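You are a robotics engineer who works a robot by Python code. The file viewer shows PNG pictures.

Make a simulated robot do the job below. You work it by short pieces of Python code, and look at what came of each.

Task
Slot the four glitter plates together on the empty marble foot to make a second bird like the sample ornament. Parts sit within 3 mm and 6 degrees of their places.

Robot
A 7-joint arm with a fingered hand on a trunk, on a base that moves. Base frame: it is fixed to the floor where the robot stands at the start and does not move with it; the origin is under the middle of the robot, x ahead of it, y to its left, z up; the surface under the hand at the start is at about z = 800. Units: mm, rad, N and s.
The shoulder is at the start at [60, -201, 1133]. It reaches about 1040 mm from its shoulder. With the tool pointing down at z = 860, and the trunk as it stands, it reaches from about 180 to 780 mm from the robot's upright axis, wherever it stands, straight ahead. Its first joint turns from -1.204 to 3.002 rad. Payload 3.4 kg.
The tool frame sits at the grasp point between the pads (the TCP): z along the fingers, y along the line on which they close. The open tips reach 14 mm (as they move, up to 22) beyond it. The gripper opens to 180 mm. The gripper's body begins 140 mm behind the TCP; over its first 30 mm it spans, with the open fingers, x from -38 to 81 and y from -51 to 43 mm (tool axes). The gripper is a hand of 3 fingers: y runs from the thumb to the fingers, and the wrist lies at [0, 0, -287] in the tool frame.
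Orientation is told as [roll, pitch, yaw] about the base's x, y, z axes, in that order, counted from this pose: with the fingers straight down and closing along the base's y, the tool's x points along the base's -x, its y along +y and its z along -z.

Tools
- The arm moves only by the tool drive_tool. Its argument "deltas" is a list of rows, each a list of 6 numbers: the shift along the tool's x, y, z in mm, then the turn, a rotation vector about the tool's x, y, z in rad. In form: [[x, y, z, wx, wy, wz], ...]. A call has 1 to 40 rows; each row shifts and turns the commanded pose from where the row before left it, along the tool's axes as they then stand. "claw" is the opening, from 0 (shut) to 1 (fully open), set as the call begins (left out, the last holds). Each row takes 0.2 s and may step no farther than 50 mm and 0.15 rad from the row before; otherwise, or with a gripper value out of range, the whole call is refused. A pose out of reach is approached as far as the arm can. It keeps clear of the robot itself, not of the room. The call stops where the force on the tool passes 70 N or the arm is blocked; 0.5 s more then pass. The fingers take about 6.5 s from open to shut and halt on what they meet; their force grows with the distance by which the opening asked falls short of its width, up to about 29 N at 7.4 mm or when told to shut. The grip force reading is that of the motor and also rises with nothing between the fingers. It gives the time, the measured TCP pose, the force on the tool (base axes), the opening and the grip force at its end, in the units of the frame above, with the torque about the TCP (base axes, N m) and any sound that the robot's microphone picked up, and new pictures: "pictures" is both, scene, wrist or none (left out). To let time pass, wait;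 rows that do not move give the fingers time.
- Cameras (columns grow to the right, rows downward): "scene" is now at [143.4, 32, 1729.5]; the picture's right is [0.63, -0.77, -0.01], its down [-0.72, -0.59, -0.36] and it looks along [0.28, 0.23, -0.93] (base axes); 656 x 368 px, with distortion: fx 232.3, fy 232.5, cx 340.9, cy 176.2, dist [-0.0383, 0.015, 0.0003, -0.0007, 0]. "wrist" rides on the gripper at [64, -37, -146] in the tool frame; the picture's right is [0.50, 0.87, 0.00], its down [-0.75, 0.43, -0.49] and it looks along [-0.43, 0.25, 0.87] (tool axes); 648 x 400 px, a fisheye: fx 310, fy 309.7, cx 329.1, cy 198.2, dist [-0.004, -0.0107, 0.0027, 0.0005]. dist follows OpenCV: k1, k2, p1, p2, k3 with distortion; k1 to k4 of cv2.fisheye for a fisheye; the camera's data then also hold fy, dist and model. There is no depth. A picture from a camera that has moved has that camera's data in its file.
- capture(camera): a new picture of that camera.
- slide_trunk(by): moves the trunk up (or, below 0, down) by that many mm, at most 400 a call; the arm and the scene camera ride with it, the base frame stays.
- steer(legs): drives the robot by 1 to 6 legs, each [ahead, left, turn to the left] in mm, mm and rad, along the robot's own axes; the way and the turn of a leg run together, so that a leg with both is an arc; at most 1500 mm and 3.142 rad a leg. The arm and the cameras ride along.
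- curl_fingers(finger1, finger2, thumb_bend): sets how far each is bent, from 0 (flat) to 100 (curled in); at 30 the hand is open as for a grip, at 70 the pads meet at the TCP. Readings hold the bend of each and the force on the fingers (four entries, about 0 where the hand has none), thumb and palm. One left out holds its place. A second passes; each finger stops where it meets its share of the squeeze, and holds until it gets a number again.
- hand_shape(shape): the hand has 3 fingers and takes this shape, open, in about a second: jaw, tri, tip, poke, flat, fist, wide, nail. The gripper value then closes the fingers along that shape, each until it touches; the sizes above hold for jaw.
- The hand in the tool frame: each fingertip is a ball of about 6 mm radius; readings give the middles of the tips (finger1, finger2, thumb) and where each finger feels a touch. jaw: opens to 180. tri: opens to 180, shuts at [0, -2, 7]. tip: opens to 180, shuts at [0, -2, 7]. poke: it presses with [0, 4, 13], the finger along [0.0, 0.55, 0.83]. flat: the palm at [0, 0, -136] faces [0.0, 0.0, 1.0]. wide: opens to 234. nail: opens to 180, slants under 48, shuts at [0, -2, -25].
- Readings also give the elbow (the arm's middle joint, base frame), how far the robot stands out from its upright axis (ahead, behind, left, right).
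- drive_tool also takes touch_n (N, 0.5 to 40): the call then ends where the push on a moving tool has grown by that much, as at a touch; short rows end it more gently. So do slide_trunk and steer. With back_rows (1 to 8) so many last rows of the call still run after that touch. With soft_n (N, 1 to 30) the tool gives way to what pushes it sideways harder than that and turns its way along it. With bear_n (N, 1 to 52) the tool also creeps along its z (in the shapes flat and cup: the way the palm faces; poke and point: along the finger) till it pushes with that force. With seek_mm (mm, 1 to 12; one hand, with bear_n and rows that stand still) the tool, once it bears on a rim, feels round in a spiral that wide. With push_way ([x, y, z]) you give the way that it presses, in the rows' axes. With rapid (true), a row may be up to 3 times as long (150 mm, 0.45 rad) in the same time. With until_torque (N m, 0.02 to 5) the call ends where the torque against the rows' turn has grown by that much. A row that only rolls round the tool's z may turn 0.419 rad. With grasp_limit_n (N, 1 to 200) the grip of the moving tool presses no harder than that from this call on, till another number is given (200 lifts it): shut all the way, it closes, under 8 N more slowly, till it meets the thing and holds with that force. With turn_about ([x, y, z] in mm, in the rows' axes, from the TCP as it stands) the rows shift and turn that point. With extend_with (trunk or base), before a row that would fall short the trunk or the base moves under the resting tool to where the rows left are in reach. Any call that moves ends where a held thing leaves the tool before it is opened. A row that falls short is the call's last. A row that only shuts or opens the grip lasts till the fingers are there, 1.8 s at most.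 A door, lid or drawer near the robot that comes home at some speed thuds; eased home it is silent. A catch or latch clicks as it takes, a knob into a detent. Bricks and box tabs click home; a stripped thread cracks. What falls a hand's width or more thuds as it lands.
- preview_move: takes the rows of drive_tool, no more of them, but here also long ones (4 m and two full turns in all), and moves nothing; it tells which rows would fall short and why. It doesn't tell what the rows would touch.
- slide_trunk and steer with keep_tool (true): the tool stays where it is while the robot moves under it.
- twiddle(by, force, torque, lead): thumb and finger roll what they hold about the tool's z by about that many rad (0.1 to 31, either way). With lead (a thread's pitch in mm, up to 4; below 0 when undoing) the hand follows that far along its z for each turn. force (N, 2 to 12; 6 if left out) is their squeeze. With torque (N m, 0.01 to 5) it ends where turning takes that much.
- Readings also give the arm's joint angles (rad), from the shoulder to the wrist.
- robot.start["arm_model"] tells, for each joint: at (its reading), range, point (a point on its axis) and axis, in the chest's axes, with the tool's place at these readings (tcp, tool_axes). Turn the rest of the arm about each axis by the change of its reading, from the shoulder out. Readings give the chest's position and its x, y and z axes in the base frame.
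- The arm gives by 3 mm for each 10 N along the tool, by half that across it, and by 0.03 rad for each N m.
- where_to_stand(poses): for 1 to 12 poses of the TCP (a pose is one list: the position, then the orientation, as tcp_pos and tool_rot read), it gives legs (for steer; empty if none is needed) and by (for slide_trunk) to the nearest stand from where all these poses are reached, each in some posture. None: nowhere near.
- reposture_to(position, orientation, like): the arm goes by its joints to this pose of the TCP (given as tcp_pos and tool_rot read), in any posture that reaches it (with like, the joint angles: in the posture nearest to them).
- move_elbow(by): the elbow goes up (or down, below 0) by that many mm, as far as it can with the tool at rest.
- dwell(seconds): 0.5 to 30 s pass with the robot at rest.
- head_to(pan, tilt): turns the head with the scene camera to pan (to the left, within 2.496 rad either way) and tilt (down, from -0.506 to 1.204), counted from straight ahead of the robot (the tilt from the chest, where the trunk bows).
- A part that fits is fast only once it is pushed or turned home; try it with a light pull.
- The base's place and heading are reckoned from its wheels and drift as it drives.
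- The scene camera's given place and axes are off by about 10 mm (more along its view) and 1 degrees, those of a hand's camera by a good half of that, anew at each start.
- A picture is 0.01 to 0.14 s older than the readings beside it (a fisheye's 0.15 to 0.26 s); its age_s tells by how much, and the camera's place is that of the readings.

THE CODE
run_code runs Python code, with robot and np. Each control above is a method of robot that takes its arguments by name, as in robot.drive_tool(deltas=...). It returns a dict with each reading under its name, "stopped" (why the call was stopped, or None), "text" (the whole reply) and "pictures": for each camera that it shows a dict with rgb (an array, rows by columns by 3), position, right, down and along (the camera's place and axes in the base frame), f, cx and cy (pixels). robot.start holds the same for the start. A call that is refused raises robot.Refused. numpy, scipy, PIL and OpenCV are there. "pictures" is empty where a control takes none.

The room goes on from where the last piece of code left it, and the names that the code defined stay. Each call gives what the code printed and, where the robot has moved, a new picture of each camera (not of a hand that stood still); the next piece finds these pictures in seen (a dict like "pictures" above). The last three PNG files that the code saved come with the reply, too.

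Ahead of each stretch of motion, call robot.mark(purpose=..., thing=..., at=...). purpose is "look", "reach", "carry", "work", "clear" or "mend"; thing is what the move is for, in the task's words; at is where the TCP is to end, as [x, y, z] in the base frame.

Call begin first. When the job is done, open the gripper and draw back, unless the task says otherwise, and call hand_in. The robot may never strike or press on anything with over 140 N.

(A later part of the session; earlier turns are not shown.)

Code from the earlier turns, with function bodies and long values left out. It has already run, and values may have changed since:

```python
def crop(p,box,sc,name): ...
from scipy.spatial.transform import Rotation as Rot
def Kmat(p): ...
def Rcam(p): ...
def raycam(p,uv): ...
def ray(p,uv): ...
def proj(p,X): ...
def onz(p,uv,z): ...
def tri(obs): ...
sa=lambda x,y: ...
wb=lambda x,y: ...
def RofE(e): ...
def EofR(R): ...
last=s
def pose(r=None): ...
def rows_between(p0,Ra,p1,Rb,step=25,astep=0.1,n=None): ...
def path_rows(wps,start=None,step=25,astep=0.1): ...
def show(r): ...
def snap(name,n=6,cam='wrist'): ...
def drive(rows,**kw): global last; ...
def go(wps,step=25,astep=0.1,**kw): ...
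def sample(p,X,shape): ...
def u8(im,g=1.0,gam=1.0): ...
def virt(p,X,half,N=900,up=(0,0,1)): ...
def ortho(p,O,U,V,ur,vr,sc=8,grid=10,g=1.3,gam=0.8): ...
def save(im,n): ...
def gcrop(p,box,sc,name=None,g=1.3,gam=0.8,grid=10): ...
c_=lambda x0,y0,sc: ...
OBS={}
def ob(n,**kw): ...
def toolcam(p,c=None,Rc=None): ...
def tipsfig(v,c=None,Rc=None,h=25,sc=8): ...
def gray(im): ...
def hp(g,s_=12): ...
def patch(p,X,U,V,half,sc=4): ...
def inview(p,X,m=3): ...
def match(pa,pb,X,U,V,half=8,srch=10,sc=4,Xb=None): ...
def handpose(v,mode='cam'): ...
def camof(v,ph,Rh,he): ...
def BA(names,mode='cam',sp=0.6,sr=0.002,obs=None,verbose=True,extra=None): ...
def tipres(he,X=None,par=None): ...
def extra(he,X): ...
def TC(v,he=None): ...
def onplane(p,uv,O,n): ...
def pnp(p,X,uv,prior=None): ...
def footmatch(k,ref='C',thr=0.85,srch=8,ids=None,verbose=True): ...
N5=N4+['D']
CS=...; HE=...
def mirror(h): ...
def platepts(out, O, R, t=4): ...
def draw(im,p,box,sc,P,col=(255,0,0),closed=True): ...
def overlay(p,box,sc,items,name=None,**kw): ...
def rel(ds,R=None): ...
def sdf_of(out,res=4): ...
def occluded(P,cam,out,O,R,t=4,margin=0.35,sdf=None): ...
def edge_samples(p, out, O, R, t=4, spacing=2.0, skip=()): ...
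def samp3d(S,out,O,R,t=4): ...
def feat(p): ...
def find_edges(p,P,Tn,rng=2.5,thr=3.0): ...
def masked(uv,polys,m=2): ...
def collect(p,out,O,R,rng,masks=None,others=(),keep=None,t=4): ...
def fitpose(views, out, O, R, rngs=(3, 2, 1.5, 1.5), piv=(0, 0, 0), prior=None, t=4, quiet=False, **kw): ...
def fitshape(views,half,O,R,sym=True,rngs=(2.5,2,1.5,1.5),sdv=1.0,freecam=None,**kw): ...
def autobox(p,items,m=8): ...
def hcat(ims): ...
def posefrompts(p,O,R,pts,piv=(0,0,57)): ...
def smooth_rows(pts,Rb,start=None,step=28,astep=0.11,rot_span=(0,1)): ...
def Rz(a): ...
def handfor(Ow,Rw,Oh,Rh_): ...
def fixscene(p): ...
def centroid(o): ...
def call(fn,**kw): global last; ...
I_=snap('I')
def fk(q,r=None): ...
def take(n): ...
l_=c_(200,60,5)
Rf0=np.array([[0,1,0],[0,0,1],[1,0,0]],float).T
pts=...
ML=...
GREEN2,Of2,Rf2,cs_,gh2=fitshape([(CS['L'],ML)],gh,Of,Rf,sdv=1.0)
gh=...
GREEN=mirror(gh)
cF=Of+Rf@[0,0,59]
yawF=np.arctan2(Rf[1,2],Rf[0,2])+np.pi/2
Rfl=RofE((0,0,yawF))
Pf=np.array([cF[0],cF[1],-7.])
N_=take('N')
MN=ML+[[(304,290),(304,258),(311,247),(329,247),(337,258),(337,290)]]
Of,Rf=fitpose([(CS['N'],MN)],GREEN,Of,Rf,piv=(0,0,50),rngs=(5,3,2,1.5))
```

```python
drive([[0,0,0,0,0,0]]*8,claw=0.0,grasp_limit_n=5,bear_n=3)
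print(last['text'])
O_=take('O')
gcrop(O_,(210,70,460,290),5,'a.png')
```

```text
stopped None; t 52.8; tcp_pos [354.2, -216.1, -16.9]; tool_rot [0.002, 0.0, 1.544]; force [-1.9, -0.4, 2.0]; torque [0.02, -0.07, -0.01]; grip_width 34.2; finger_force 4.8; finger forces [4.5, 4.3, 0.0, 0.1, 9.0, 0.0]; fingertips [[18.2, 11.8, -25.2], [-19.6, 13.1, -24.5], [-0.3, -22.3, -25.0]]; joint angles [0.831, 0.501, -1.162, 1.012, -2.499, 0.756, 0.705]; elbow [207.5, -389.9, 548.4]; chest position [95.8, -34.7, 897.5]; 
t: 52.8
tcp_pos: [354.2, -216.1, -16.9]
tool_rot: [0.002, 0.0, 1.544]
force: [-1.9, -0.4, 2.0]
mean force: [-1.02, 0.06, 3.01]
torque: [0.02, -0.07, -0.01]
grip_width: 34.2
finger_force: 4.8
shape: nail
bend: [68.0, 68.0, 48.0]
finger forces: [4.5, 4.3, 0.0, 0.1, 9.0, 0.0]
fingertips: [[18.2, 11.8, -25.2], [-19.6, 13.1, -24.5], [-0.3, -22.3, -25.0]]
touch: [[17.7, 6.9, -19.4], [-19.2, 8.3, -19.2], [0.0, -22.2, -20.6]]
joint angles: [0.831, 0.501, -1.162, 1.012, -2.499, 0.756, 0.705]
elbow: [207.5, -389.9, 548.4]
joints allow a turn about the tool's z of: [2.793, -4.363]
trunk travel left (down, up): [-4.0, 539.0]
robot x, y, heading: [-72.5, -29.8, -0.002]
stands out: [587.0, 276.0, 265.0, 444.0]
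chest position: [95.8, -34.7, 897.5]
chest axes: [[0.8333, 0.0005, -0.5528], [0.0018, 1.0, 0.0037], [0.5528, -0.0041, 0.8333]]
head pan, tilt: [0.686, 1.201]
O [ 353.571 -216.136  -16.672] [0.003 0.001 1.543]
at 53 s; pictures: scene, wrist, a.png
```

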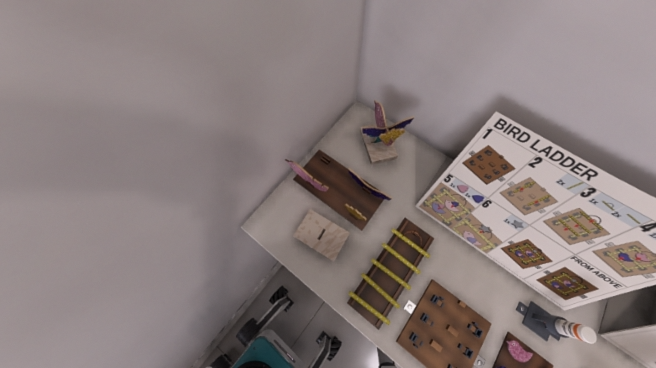

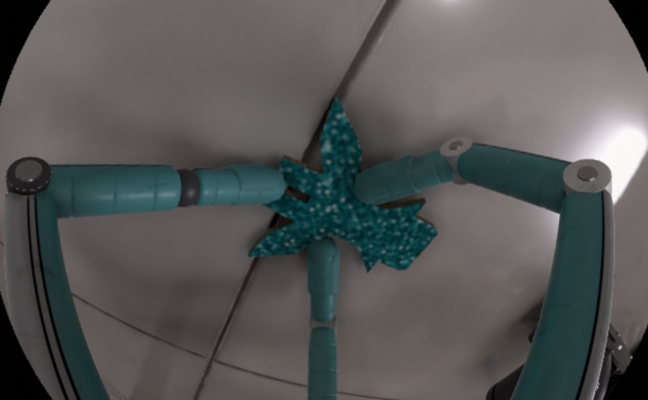

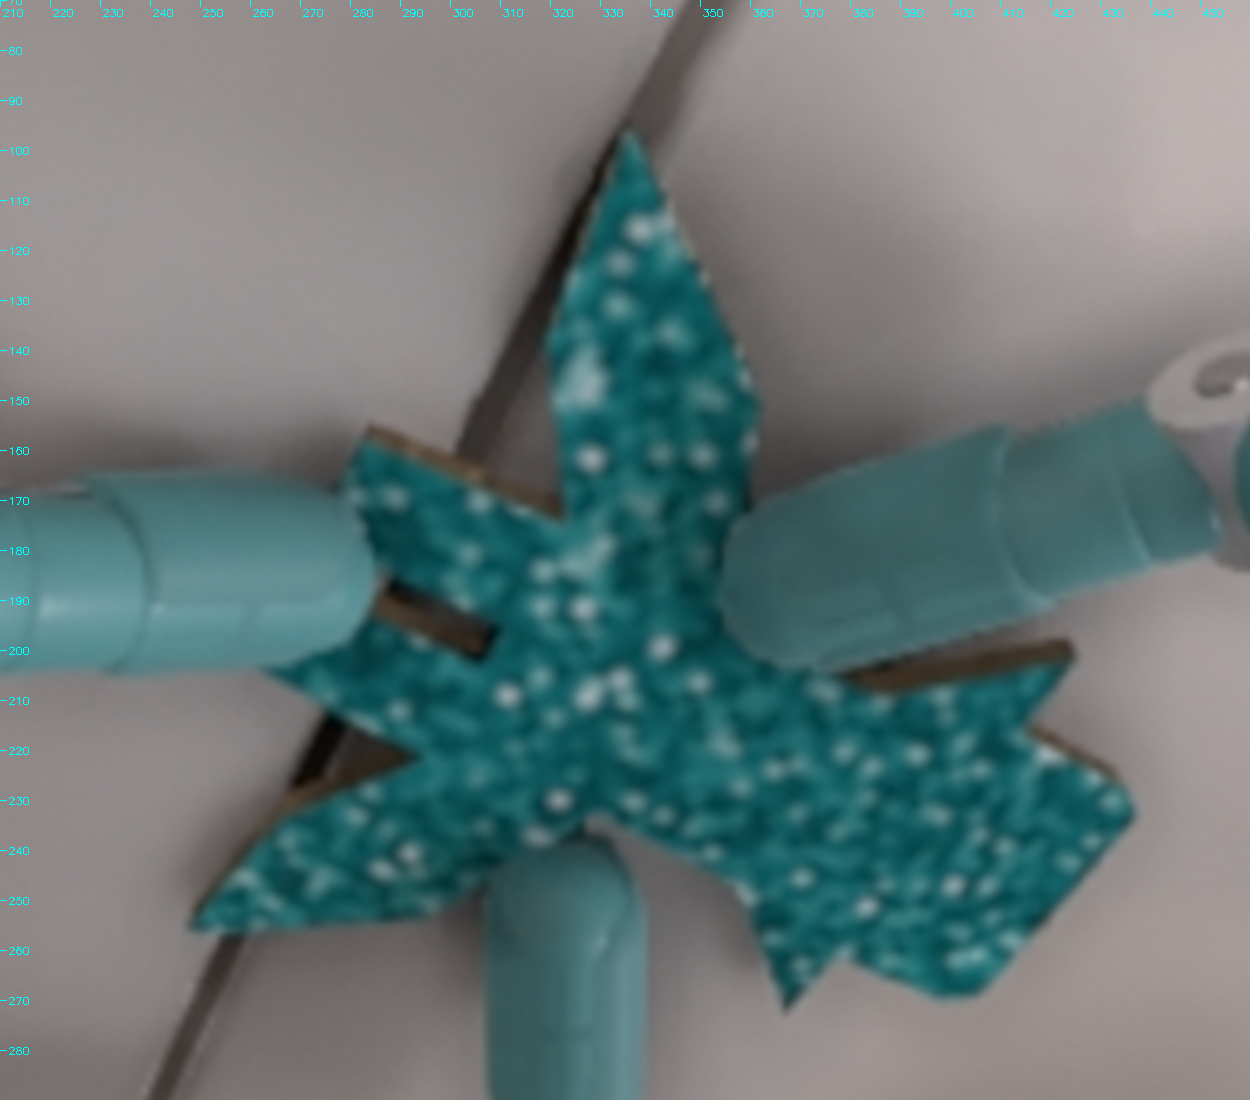

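```python
drive([[0,0,-8,0,0,0]]*3)
print(last['text'])
P_=take('P')
gcrop(P_,(210,70,460,290),5,'a.png')
```

```text
stopped None; t 53.9; tcp_pos [354.5, -215.3, 7.1]; tool_rot [0.008, 0.002, 1.538]; force [0.1, -0.5, -0.6]; torque [0.02, -0.01, -0.01]; grip_width 34.0; finger_force 3.7; finger forces [3.0, 2.7, 0.0, 0.0, 8.9, 0.1]; fingertips [[18.2, 11.8, -25.2], [-18.0, 12.2, -25.0], [0.1, -24.3, -24.5]]; joint angles [0.829, 0.555, -1.161, 1.136, -2.519, 0.824, 0.756]; elbow [206.3, -408.1, 558.4]; chest position [96.0, -34.9, 897.5]; 
t: 53.9
tcp_pos: [354.5, -215.3, 7.1]
tool_rot: [0.008, 0.002, 1.538]
force: [0.1, -0.5, -0.6]
torque: [0.02, -0.01, -0.01]
grip_width: 34.0
finger_force: 3.7
shape: nail
bend: [68.0, 68.0, 48.0]
finger forces: [3.0, 2.7, 0.0, 0.0, 8.9, 0.1]
fingertips: [[18.2, 11.8, -25.2], [-18.0, 12.2, -25.0], [0.1, -24.3, -24.5]]
touch: [[17.9, 7.7, -18.8], [-17.9, 6.6, -19.3], [-0.1, -22.6, -19.4]]
joint angles: [0.829, 0.555, -1.161, 1.136, -2.519, 0.824, 0.756]
elbow: [206.3, -408.1, 558.4]
joints allow a turn about the tool's z of: [2.793, -4.538]
trunk travel left (down, up): [-4.0, 539.0]
robot x, y, heading: [-72.5, -29.8, -0.002]
stands out: [587.0, 276.0, 265.0, 464.0]
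chest position: [96.0, -34.9, 897.5]
chest axes: [[0.8332, 0.0006, -0.5529], [0.0018, 1.0, 0.0038], [0.5529, -0.0042, 0.8332]]
head pan, tilt: [0.686, 1.201]
P [ 353.747 -215.823    6.849] [0.008 0.002 1.54 ]
at 54 s; pictures: scene, wrist, a.png
```

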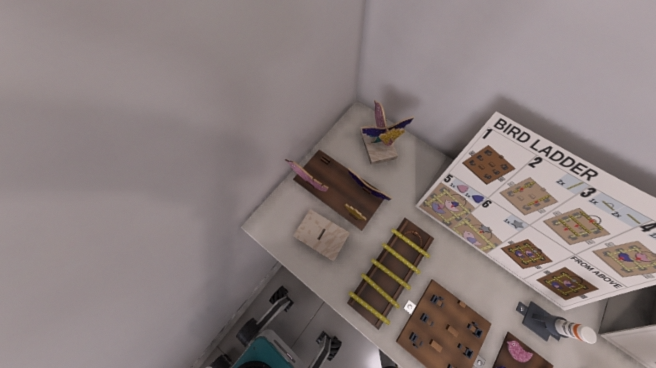

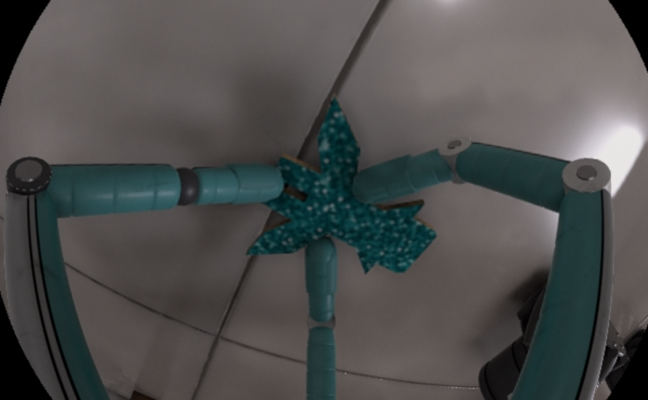

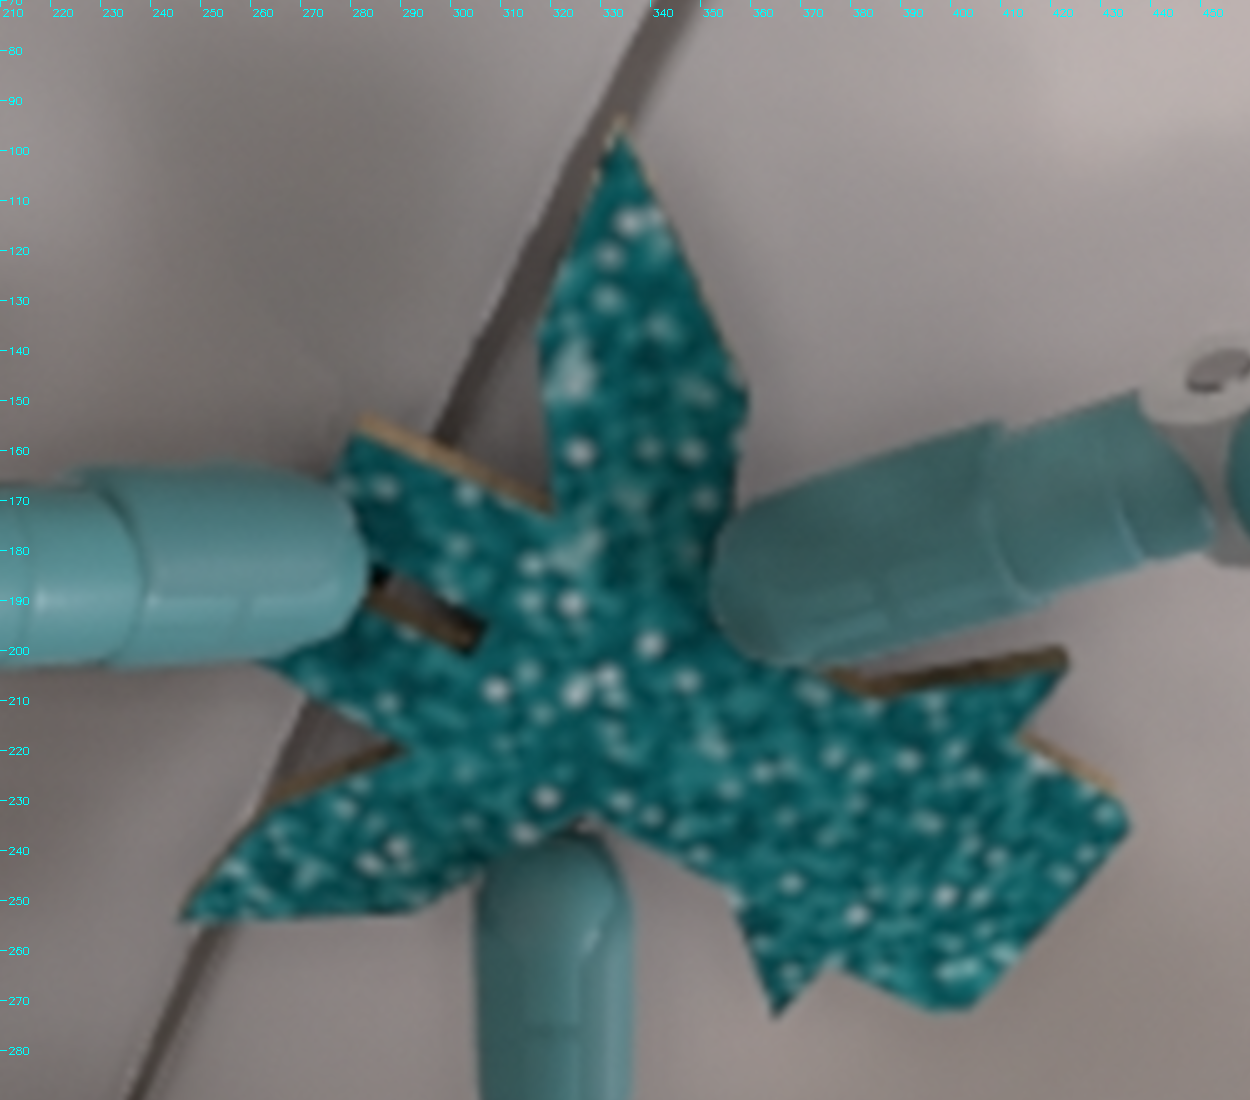

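```python
p_=c_(210,70,5)
MP=[[p_(0,478),p_(250,460),p_(340,480),p_(372,560),p_(345,630),p_(250,668),p_(0,672)],[p_(706,585),p_(725,510),p_(830,465),p_(1250,350),p_(1250,520),p_(820,668),p_(745,655)],[p_(470,1100),p_(470,900),p_(510,840),p_(605,830),p_(637,900),p_(637,1100)]]
Oh,Rh_=(Of-CS['N']['ph'])@CS['N']['Rh'],CS['N']['Rh'].T@Rf
def inhand(v,out,O,R,masks,piv,**kw):
    O2_,R2_=fitpose([(TC(v),masks)],out,O,R,piv=piv,**kw)
    print('piv',O2_+R2_@np.array(piv,float),'origin',O2_,'drot',Rot.from_matrix(R.T@R2_).as_rotvec()); return O2_,R2_
Oh,Rh_=inhand(P_,GREEN,Oh,Rh_,MP,(0,0,59),rngs=(5,3,2,1.5))
drive(smooth_rows([(330,-240,45),(270,-320,70)],RofE((0,0,1.57)),step=20))
Q_=take('Q'); print(last.get('touch'))
Oh,Rh_=inhand(Q_,GREEN,Oh,Rh_,MP,(0,0,59),rngs=(5,3,2,1.5)); print(Rh_)
overlay(TC(Q_),(210,70,460,290),5,[(GREEN,Oh,Rh_)],'a.png')
```

```text
n [373] rms px 0.45 dx [-0.249 -0.053  1.717  0.038  0.002 -0.003] sd [0.073 0.148 0.063 0.002 0.001 0.002]
piv [  0.26   -1.672 -21.439] origin [  0.632  57.314 -22.632] drot [ 0.038  0.002 -0.003]
stopped None; t 56.7; tcp_pos [271.4, -321.8, 69.0]; tool_rot [-0.001, 0.003, 1.579]; force [-0.6, -0.6, -0.1]; torque [-0.01, 0.03, 0.02]; grip_width 35.1; finger_force 3.8; finger forces [2.9, 3.0, 0.1, 0.0, 8.8, 0.0]; fingertips [[18.2, 11.8, -25.2], [-20.1, 12.4, -25.2], [-0.6, -23.5, -25.0]]; joint angles [0.675, 0.916, -1.148, 1.517, -2.531, 0.78, 0.82]; elbow [145.1, -520.0, 635.3]; chest position [96.7, -35.1, 897.2]; 
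Q [ 270.611 -322.222   68.411] [-0.001  0.003  1.577]
[[17.5, 7.2, -18.6], [-17.4, 6.9, -18.9], [-0.4, -22.7, -18.5]]
n [375] rms px 0.39 dx [-0.011  0.144 -0.033 -0.024 -0.002  0.   ] sd [0.067 0.139 0.055 0.002 0.001 0.002]
piv [  0.273  -1.642 -21.583] origin [  0.502  57.357 -21.359] drot [-0.024 -0.002  0.   ]
[[-1.     0.006 -0.004]
 [ 0.004  0.004 -1.   ]
 [-0.006 -1.    -0.004]]
at 57 s; pictures: scene, wrist, a.png
```

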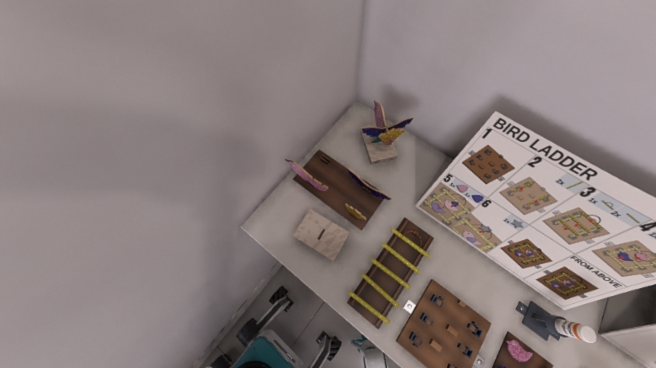

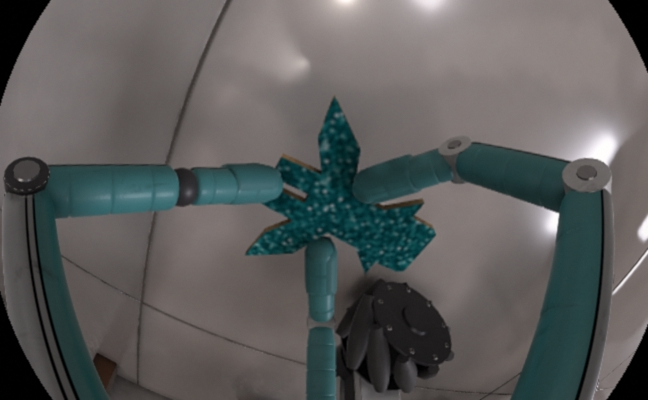

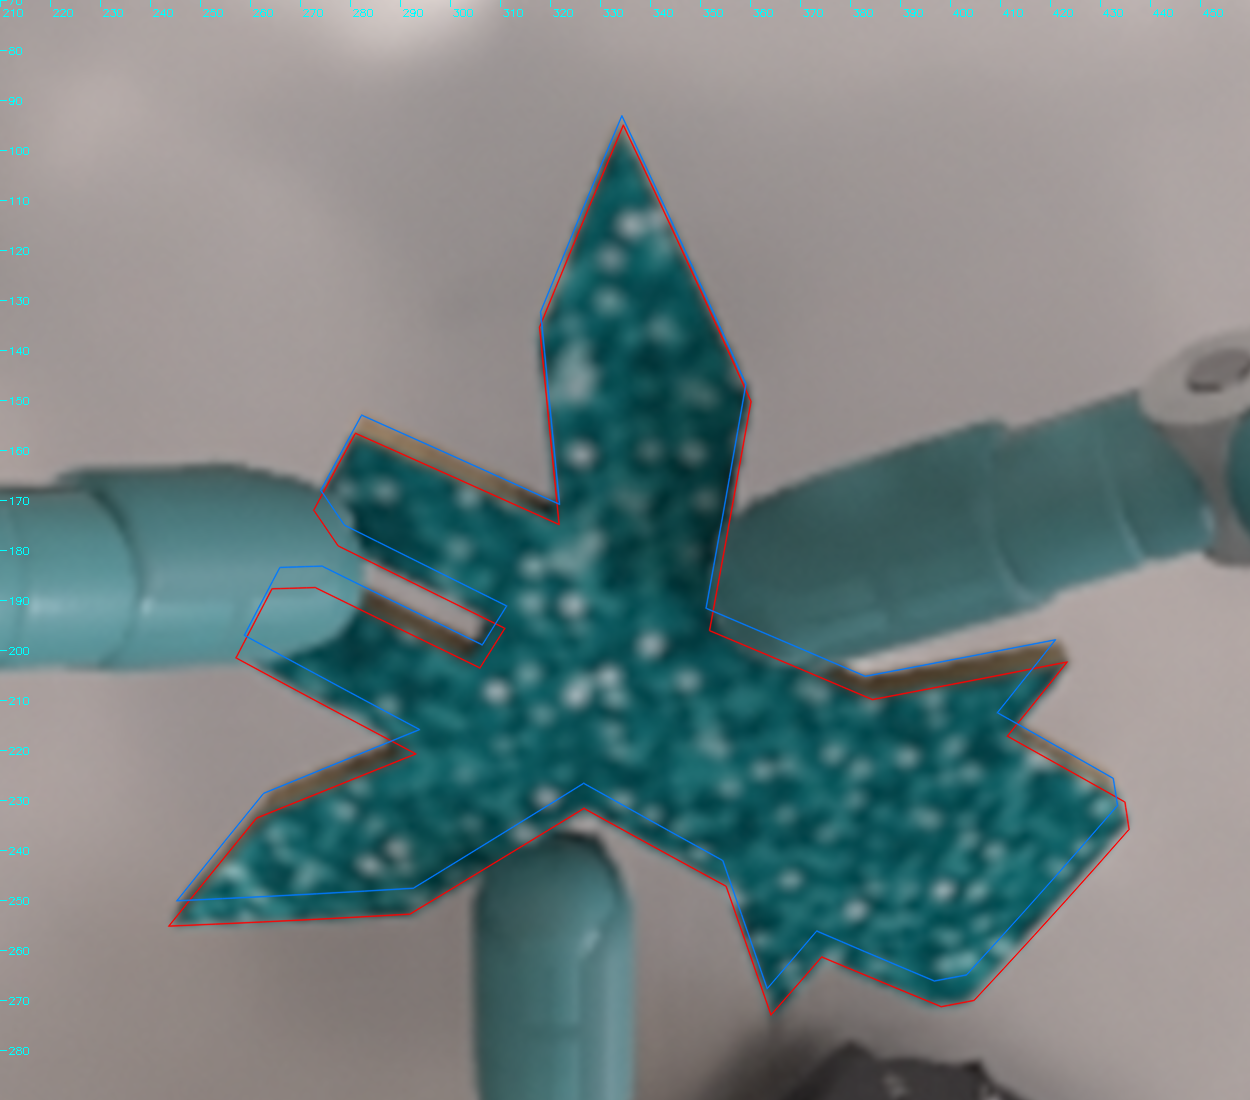

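```python
robot.mark(purpose='mend',thing='green glitter plate (stem), to the bench edge for a new grip',at=[348,30,783])
call('slide_trunk',by=237); print(last.get('touch'),last['stands out'])
if last['stopped'] is None and last['grip_width']>25:
    rows=smooth_rows([(215,-410,520),(215,-400,860),(260,-200,880)],RofE((0,0,2.9)),step=35,rot_span=(.3,1))
    pv=robot.preview_move(deltas=rows)['text']; print(len(rows),pv)
    if pv.startswith('every row'):
        drive(rows); print(last.get('touch'),last['stands out'])
R_=take('R')
Oh,Rh_=inhand(R_,GREEN,Oh,Rh_,MP,(0,0,59),rngs=(5,3,2,1.5))
```

```text
stopped None; t 60.1; tcp_pos [268.4, -321.0, 303.9]; tool_rot [0.0, -0.001, 1.577]; force [0.1, -0.4, 0.8]; torque [0.03, -0.01, -0.01]; grip_width 35.1; finger_force 3.8; finger forces [2.9, 2.9, 0.0, 0.1, 8.4, 0.0]; fingertips [[18.2, 11.8, -25.2], [-20.1, 12.4, -25.2], [-0.6, -23.5, -25.0]]; joint angles [0.337, 0.759, -0.988, 1.25, -2.356, 0.853, 0.487]; elbow [63.5, -479.1, 844.2]; chest position [-28.3, -36.2, 1135.2]; 
[[17.5, 7.8, -18.7], [-18.6, 7.3, -19.1], [-1.3, -22.7, -19.4]] [440.0, 276.0, 265.0, 532.0]
31 every row is in reach
fingertips at the last pose, as now bent (base frame): [[274.0, -215.0, 907.0], [237.0, -206.0, 907.0], [265.0, -176.0, 907.0]]
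stopped None; t 67.5; tcp_pos [260.1, -197.9, 879.2]; tool_rot [-0.003, 0.002, 2.896]; force [-0.6, -0.2, -0.1]; torque [-0.02, -0.02, 0.02]; grip_width 34.2; finger_force 3.9; finger forces [2.7, 2.9, 0.0, 0.1, 8.8, 0.0]; fingertips [[18.2, 11.8, -25.2], [-20.1, 12.4, -25.2], [-0.6, -23.5, -25.0]]; joint angles [1.295, 0.946, -0.977, 2.379, -1.562, 1.916, 0.037]; elbow [220.1, -527.1, 1050.2]; chest position [-29.9, -35.9, 1134.2]; 
[[18.5, 6.7, -18.8], [-17.4, 7.1, -19.5], [0.2, -24.0, -18.6]] [443.0, 276.0, 265.0, 582.0]
R [ 259.73  -198.688  879.339] [-0.003  0.002  2.896]
n [372] rms px 0.43 dx [-0.174 -0.348  0.046 -0.009  0.006 -0.003] sd [0.069 0.143 0.058 0.002 0.001 0.002]
piv [  0.444  -1.69  -21.234] origin [  1.011  57.302 -20.466] drot [-0.009  0.006 -0.003]
at 68 s; pictures: scene, wrist
```

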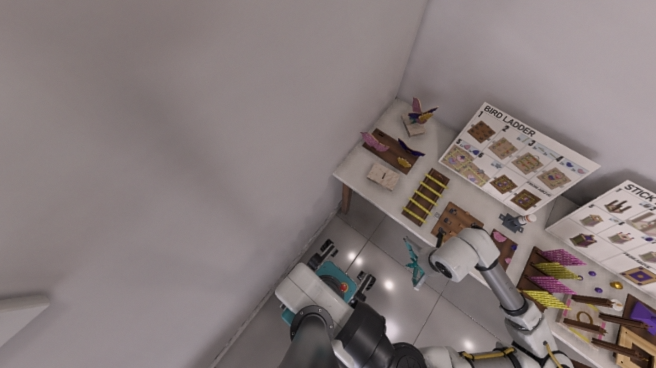

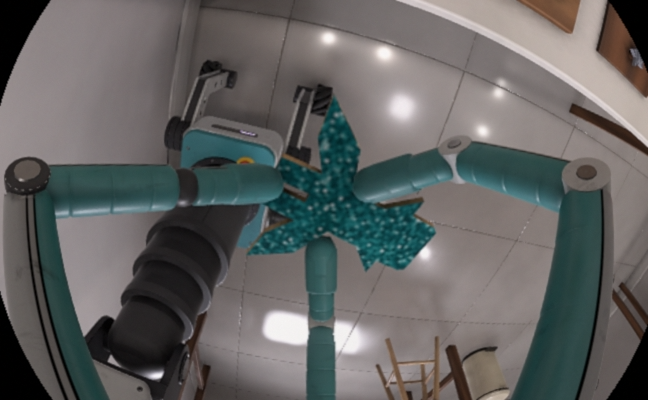

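```python
h_=c_(220,10,5)
ob('footFL',H=h_(73,275));ob('footFR',H=h_(966,150));ob('footNL',H=h_(218,752));ob('footNR',H=h_(982,682))
ob('slotFL',H=h_(502,369));ob('slotFR',H=h_(553,364));ob('slotNL',H=h_(538,566));ob('slotNR',H=h_(587,562))
footmatch('H')
def extra(he,X):
    z=np.array([X[n][2] for n in X if n[:2]=='ft']); 
    return np.r_[tipres(he),(z-z.mean())/.2,(X['sF1'][2]-z.mean())/.4,(X['bL'][2]-X['bR'][2])/1.,(he[2]-10.3)/.5]
HEold=HE.copy()
HE,cs,XP=BA(N5+['H'],'avg',extra=extra,verbose=False,sp=0.8,sr=0.003); CS.update(cs)
print({k:XP[k].round(1) for k in ['slotNR','slotFR','slotNL','slotFL','sF1b','footNL','footNR','gL','ft1']})
print({n:np.round(np.linalg.norm(proj(CS['H'],XP[n])[0]-o['H']),1) for n,o in OBS.items() if 'H' in o})
print('edge',onz(CS['H'],[h_(420,980),h_(900,986),(520,210),(640,211)],800))
Oh,Rh_=inhand(R_,GREEN,Oh,Rh_,MP,(0,0,59),rngs=(5,3,2,1.5))
El=(0,0,0.04-np.pi/2)
rows=smooth_rows([(320,30,880),(352,30,810)],RofE(El),step=30,astep=.13,rot_span=(0,.9))
pv=robot.preview_move(deltas=rows+[[0,0,30,0,0,0]])['text']; print(len(rows),pv)
if pv.startswith('every row'):
    drive(rows); T_=take('T'); gcrop(T_,(0,0,648,400),2,'a.png',grid=50,g=1.,gam=1.)
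```

```text
ft0 0.87 [0.08  0.603] | ft1 0.98 [0.196 0.483] | ft2 0.97 [0.311 0.618] | ft3 0.95 [0.268 0.684] | ft4 0 None | ft5 0.82 [0.144 0.749] | ft6 0.97 [-0.052  0.345] | ft8 0.98 [0.16  0.234] | ft9 0.97 [-0.109  0.431] | ft10 0.96 [0.057 0.219] | 
avg cost 63.0 he [-2.502  4.879 10.059] [-7.643 -1.377 -7.021] sd [0.515 0.412 0.49 ] [2.091 2.098 1.648]
   W0 [ 0.195  0.225 -0.186] [-0.426 -0.76   1.359]
   A [-0.967  2.091  0.599] [-1.412 -2.225  1.271]
   B [ 0.533 -0.72   0.028] [2.127 1.901 1.701]
   C [ 0.733 -0.901  0.538] [-0.451 -0.826 -4.937]
   D [-0.692  0.19  -0.53 ] [-2.696  0.56  -3.114]
   H [ 0.097 -0.244 -0.425] [ 0.681 -0.454  3.014]
{'slotNR': array([463.8,  79.1, 821.2]), 'slotFR': array([494. ,  84.3, 821.2]), 'slotNL': array([462.8,  85.9, 821.3]), 'slotFL': array([493. ,  90.9, 821.5]), 'sF1b': array([722.7, 108.9, 800.6]), 'footNL': array([428.8, 137.4, 822.2]), 'footNR': array([448. ,  18.9, 821.1]), 'gL': array([640.5, 260.1, 881.8]), 'ft1': array([493.6, 114.3, 821.4])}
{'footNL': np.float64(0.5), 'footFL': np.float64(0.7), 'footFR': np.float64(0.8), 'slotNR': np.float64(0.1), 'slotFR': np.float64(0.4), 'ft0': np.float64(0.3), 'ft1': np.float64(0.1), 'ft2': np.float64(0.1), 'ft3': np.float64(0.2), 'ft6': np.float64(0.2), 'ft8': np.float64(0.1), 'ft9': np.float64(0.1), 'ft10': np.float64(0.0), 'slotNL': np.float64(0.3), 'slotFL': np.float64(0.4), 'footNR': np.float64(0.4)}
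edge [[ 360.482  111.095  800.   ]
 [ 365.956   17.51   800.   ]
 [ 370.767 -115.93   800.   ]
 [ 380.544 -340.764  800.   ]]
n [372] rms px 0.43 dx [ 0.055 -2.078 -0.052  0.     0.    -0.   ] sd [0.07  0.143 0.059 0.002 0.001 0.002]
piv [  0.383  -1.664 -19.156] origin [  0.961  57.328 -18.41 ] drot [ 0.  0. -0.]
24 every row is in reach
fingertips at the last pose, as now bent (base frame): [[362.0, 48.0, 807.0], [364.0, 9.0, 807.0], [327.0, 28.0, 807.0]]
stopped None; t 72.7; tcp_pos [351.2, 28.0, 812.3]; tool_rot [0.002, -0.002, -1.531]; force [0.1, -1.0, -0.2]; torque [0.02, 0.01, -0.02]; grip_width 34.2; finger_force 3.7; finger forces [2.8, 2.8, 0.0, 0.0, 10.0, 0.0]; fingertips [[18.2, 11.8, -25.2], [-20.1, 12.4, -25.2], [-0.6, -23.5, -25.0]]; joint angles [1.552, 0.323, -1.482, 1.845, -1.709, 1.653, -1.674]; elbow [356.3, -323.7, 1079.0]; chest position [-27.3, -34.1, 1135.2]; 
T [351.194  27.019 811.975] [ 0.003 -0.002 -1.531]
at 73 s; pictures: scene, wrist, a.png
```

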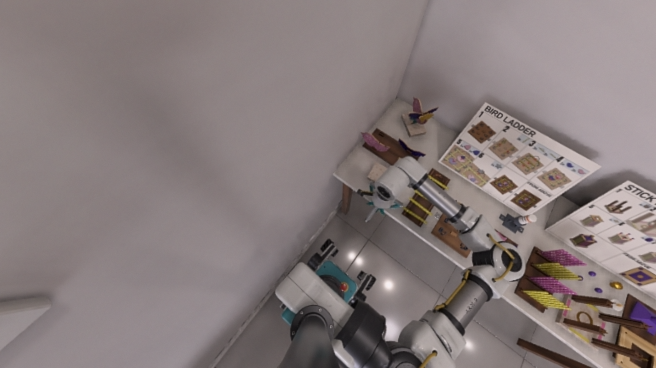

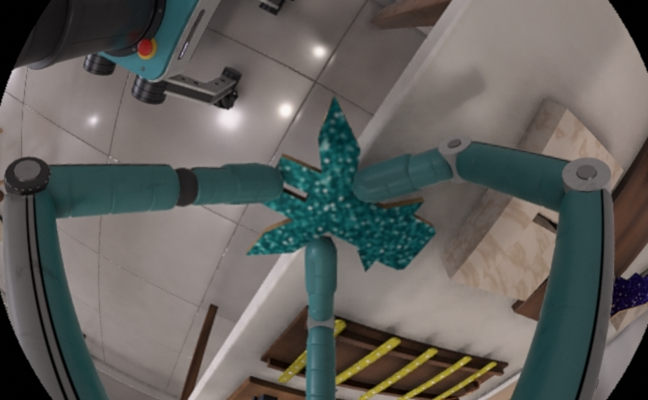

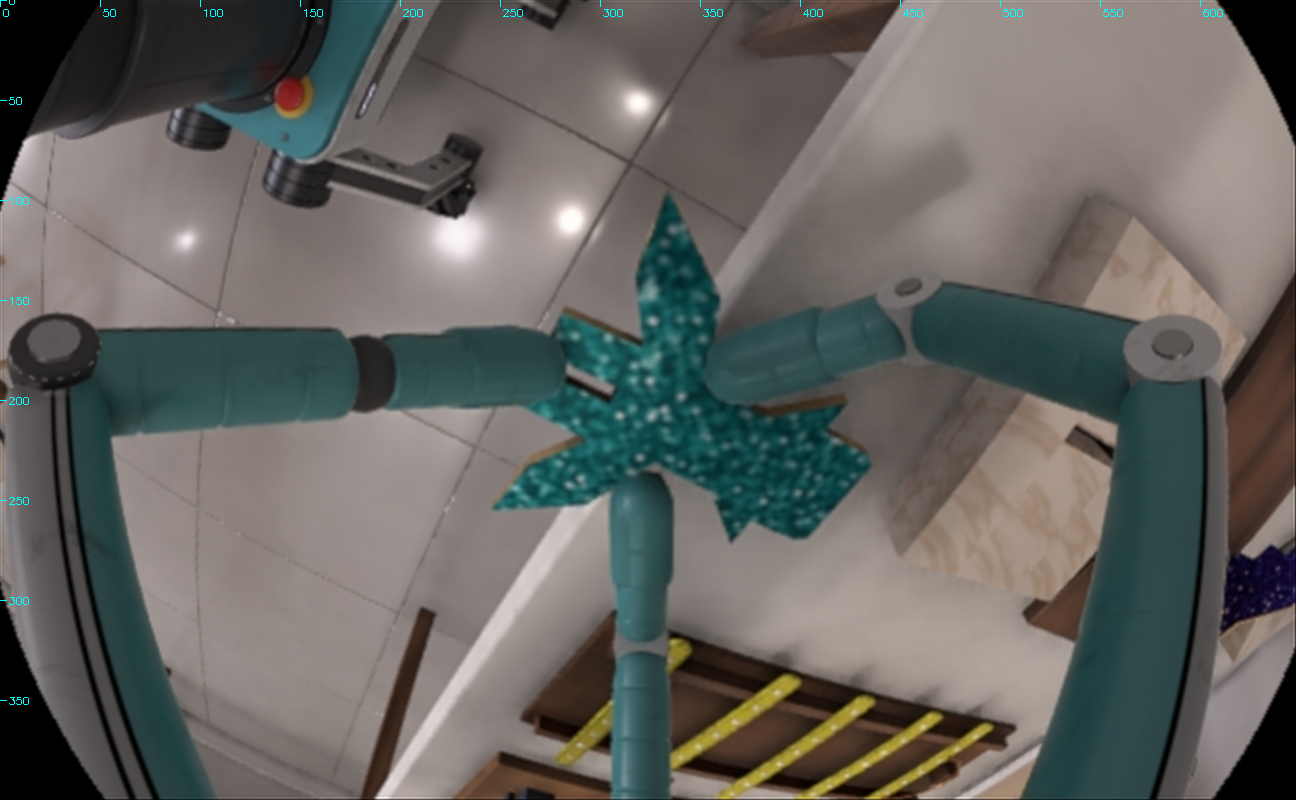

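```python
CS['I']=camof(I_,*handpose(I_,'avg'),HE)
ims=[ortho(CS[k],(0,0,800),(0,1,0),(1,0,0),(150,-90),(335,395),sc=5,grid=10,g=1.15,gam=2.0) for k in('T','H','I','B')]
save(np.vstack(ims),'a.png')
gcrop(T_,(420,80,640,320),5,'b.png')
print(proj(CS['T'],[XP[k] for k in('footNL','footNR','slotNL','slotNR')]))
```

```text
[[566.815 105.58 ]
 [448.954 276.874]
 [538.743 208.391]
 [531.987 217.549]]
at 73 s; pictures: a.png, b.png
```

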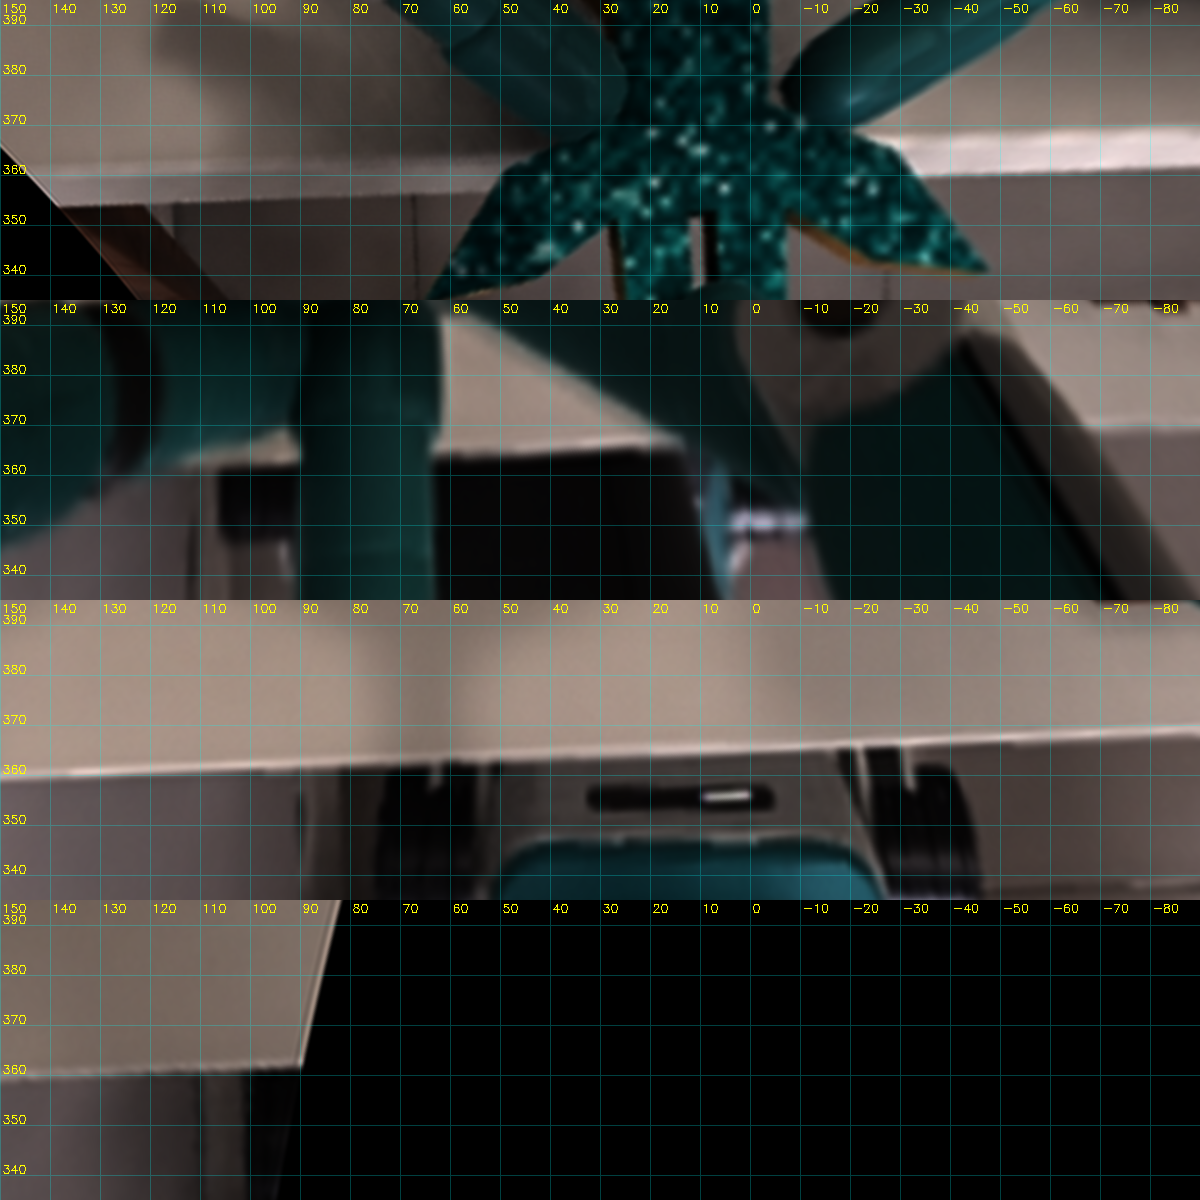

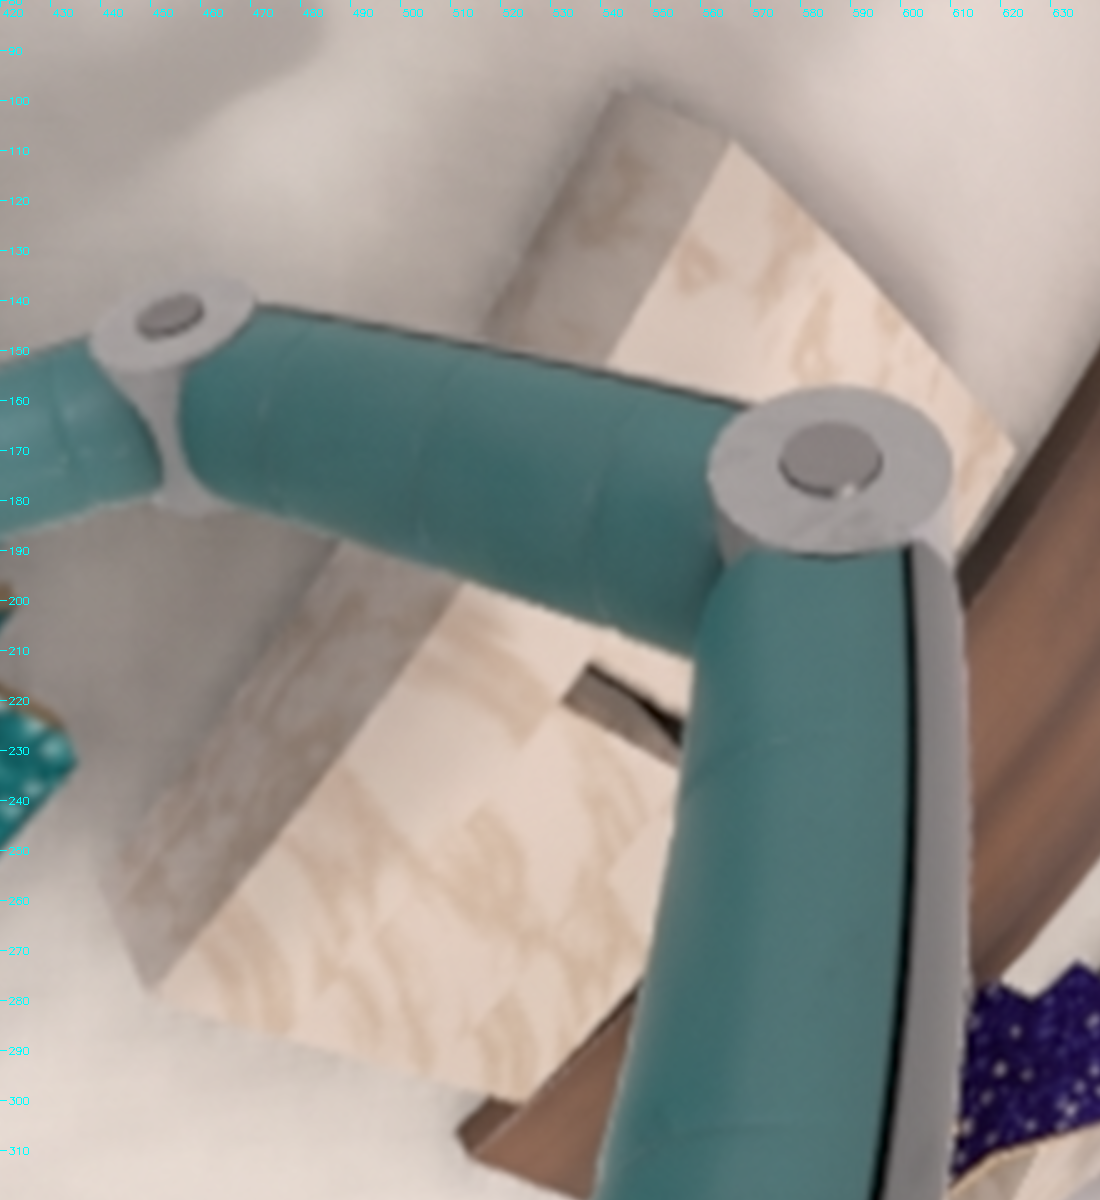

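```python
Rl=RofE(El)
rows=smooth_rows([(358.7,27,800),(358.7,27,790)],Rl,start=(CS['T']['ph'],CS['T']['Rh']),step=7)+[[0,0,1,0,0,0]]*11
drive(rows,touch_n=2); print(last.get('touch'))
U_=take('U')
Oh,Rh_=inhand(U_,GREEN,Oh,Rh_,MP,(0,0,59),rngs=(5,3,2,1.5))
print('plate origin',CS['U']['ph']+CS['U']['Rh']@Oh)
save(ortho(CS['U'],(0,0,800),(0,1,0),(1,0,0),(110,-50),(320,430),sc=7,grid=10,g=1.3,gam=1.2),'a.png')
```

```text
stopped stopped in row 17: the force on the tool changed by as much as was asked; the commanded pose now lies on the row's line, as far along as the tool got; t 76.7; tcp_pos [358.8, 28.4, 781.7]; tool_rot [0.001, -0.002, -1.531]; force [1.1, 0.4, -0.4]; torque [0.03, 0.0, -0.02]; grip_width 33.8; finger_force 4.2; finger forces [2.5, 2.7, 0.0, 0.0, 9.2, 0.1]; fingertips [[20.6, 10.7, -24.5], [-19.2, 11.0, -25.6], [0.3, -24.8, -23.9]]; joint angles [1.515, 0.328, -1.513, 1.815, -1.754, 1.613, -1.703]; elbow [353.3, -326.3, 1062.8]; chest position [-27.4, -34.1, 1135.2]; 
[[17.7, 5.7, -19.3], [-17.7, 5.9, -19.0], [0.0, -23.8, -17.7]]
U [358.684  27.83  781.919] [ 0.001 -0.002 -1.53 ]
n [361] rms px 0.5 dx [ 0.204  0.224  0.303  0.055 -0.005  0.012] sd [0.092 0.181 0.062 0.002 0.001 0.002]
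piv [  0.176  -1.963 -19.384] origin [  0.492  56.982 -21.913] drot [ 0.055 -0.005  0.012]
plate origin [415.574  30.658 803.893]
at 77 s; pictures: scene, wrist, a.png
```

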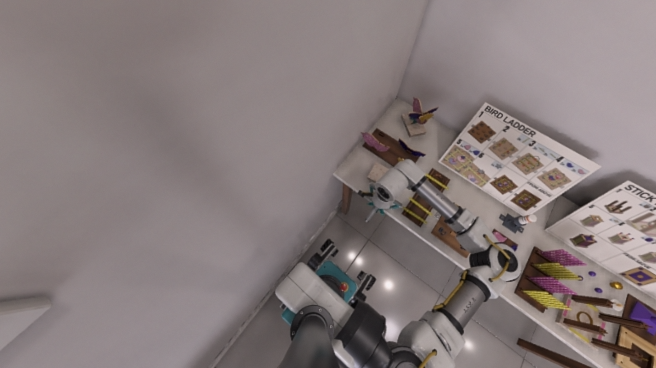

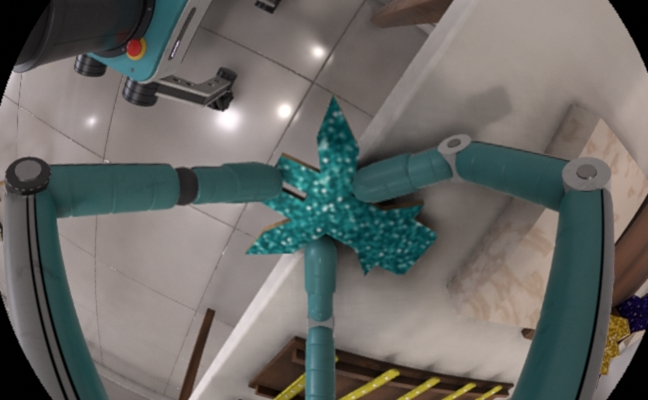

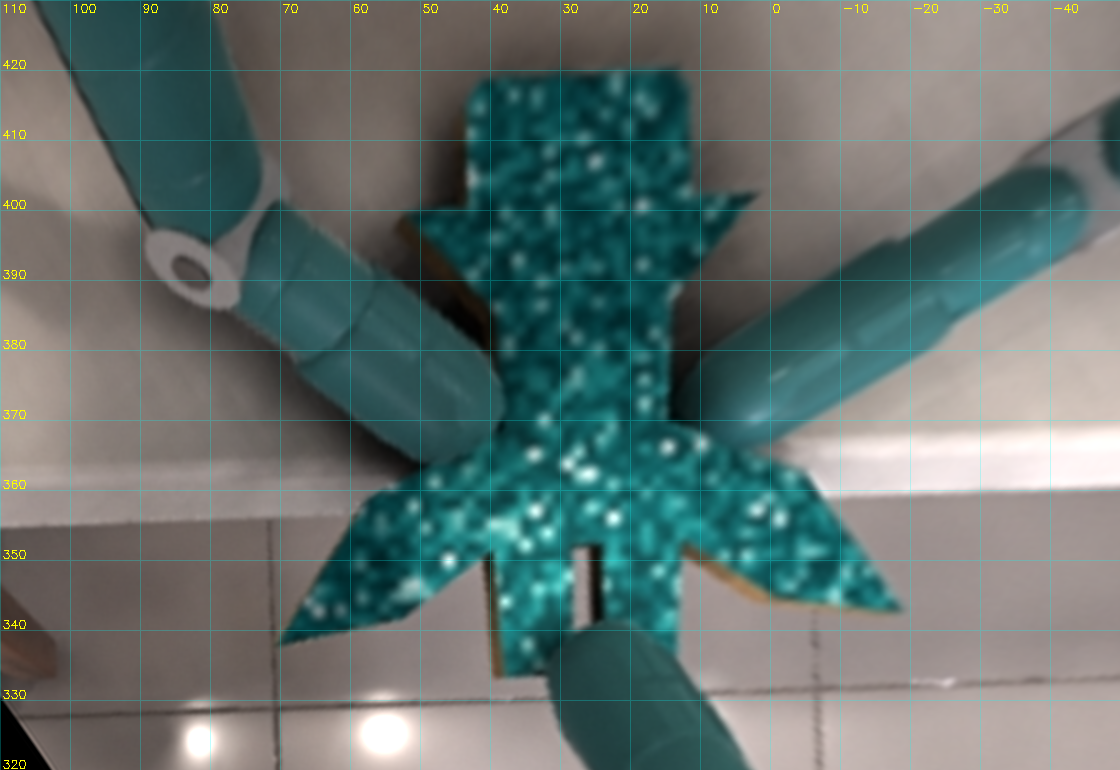

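```python
drive([[0,0.7,-0.8,0,0,0],[0,0.7,0,0,0,0],[0,0,0,0,0,0]],claw=41/180); print(last.get('touch'))
V_=take('V')
Oh,Rh_=inhand(V_,GREEN,Oh,Rh_,MP,(0,0,59),rngs=(6,4,3,2,1.5))
print('plate origin',CS['V']['ph']+CS['V']['Rh']@Oh)
save(ortho(CS['V'],(0,0,800),(0,1,0),(1,0,0),(110,-50),(320,430),sc=7,grid=10,g=1.3,gam=1.2),'a.png')
```

```text
stopped None; t 77.6; tcp_pos [359.5, 28.7, 783.7]; tool_rot [0.001, -0.002, -1.531]; force [-0.4, 0.0, -0.9]; torque [0.01, 0.02, 0.02]; grip_width 39.9; finger_force 0.0; finger forces [0.1, 0.1, 0.0, 0.1, 0.0, 0.1]; fingertips [[22.7, 13.4, -25.4], [-22.4, 12.5, -24.9], [-0.4, -26.9, -24.3]]; joint angles [1.517, 0.326, -1.511, 1.812, -1.752, 1.614, -1.707]; elbow [355.5, -326.1, 1062.2]; chest position [-27.4, -34.1, 1135.2]; 
None
V [359.214  28.368 783.318] [ 0.001 -0.001 -1.53 ]
n [365] rms px 0.5 dx [-0.727 -1.026  0.843 -0.011  0.01  -0.002] sd [0.082 0.175 0.05  0.002 0.001 0.002]
piv [  0.884  -2.764 -18.313] origin [  1.805  56.199 -20.167] drot [-0.011  0.01  -0.002]
plate origin [415.269  32.469 803.552]
at 78 s; pictures: scene, wrist, a.png
```

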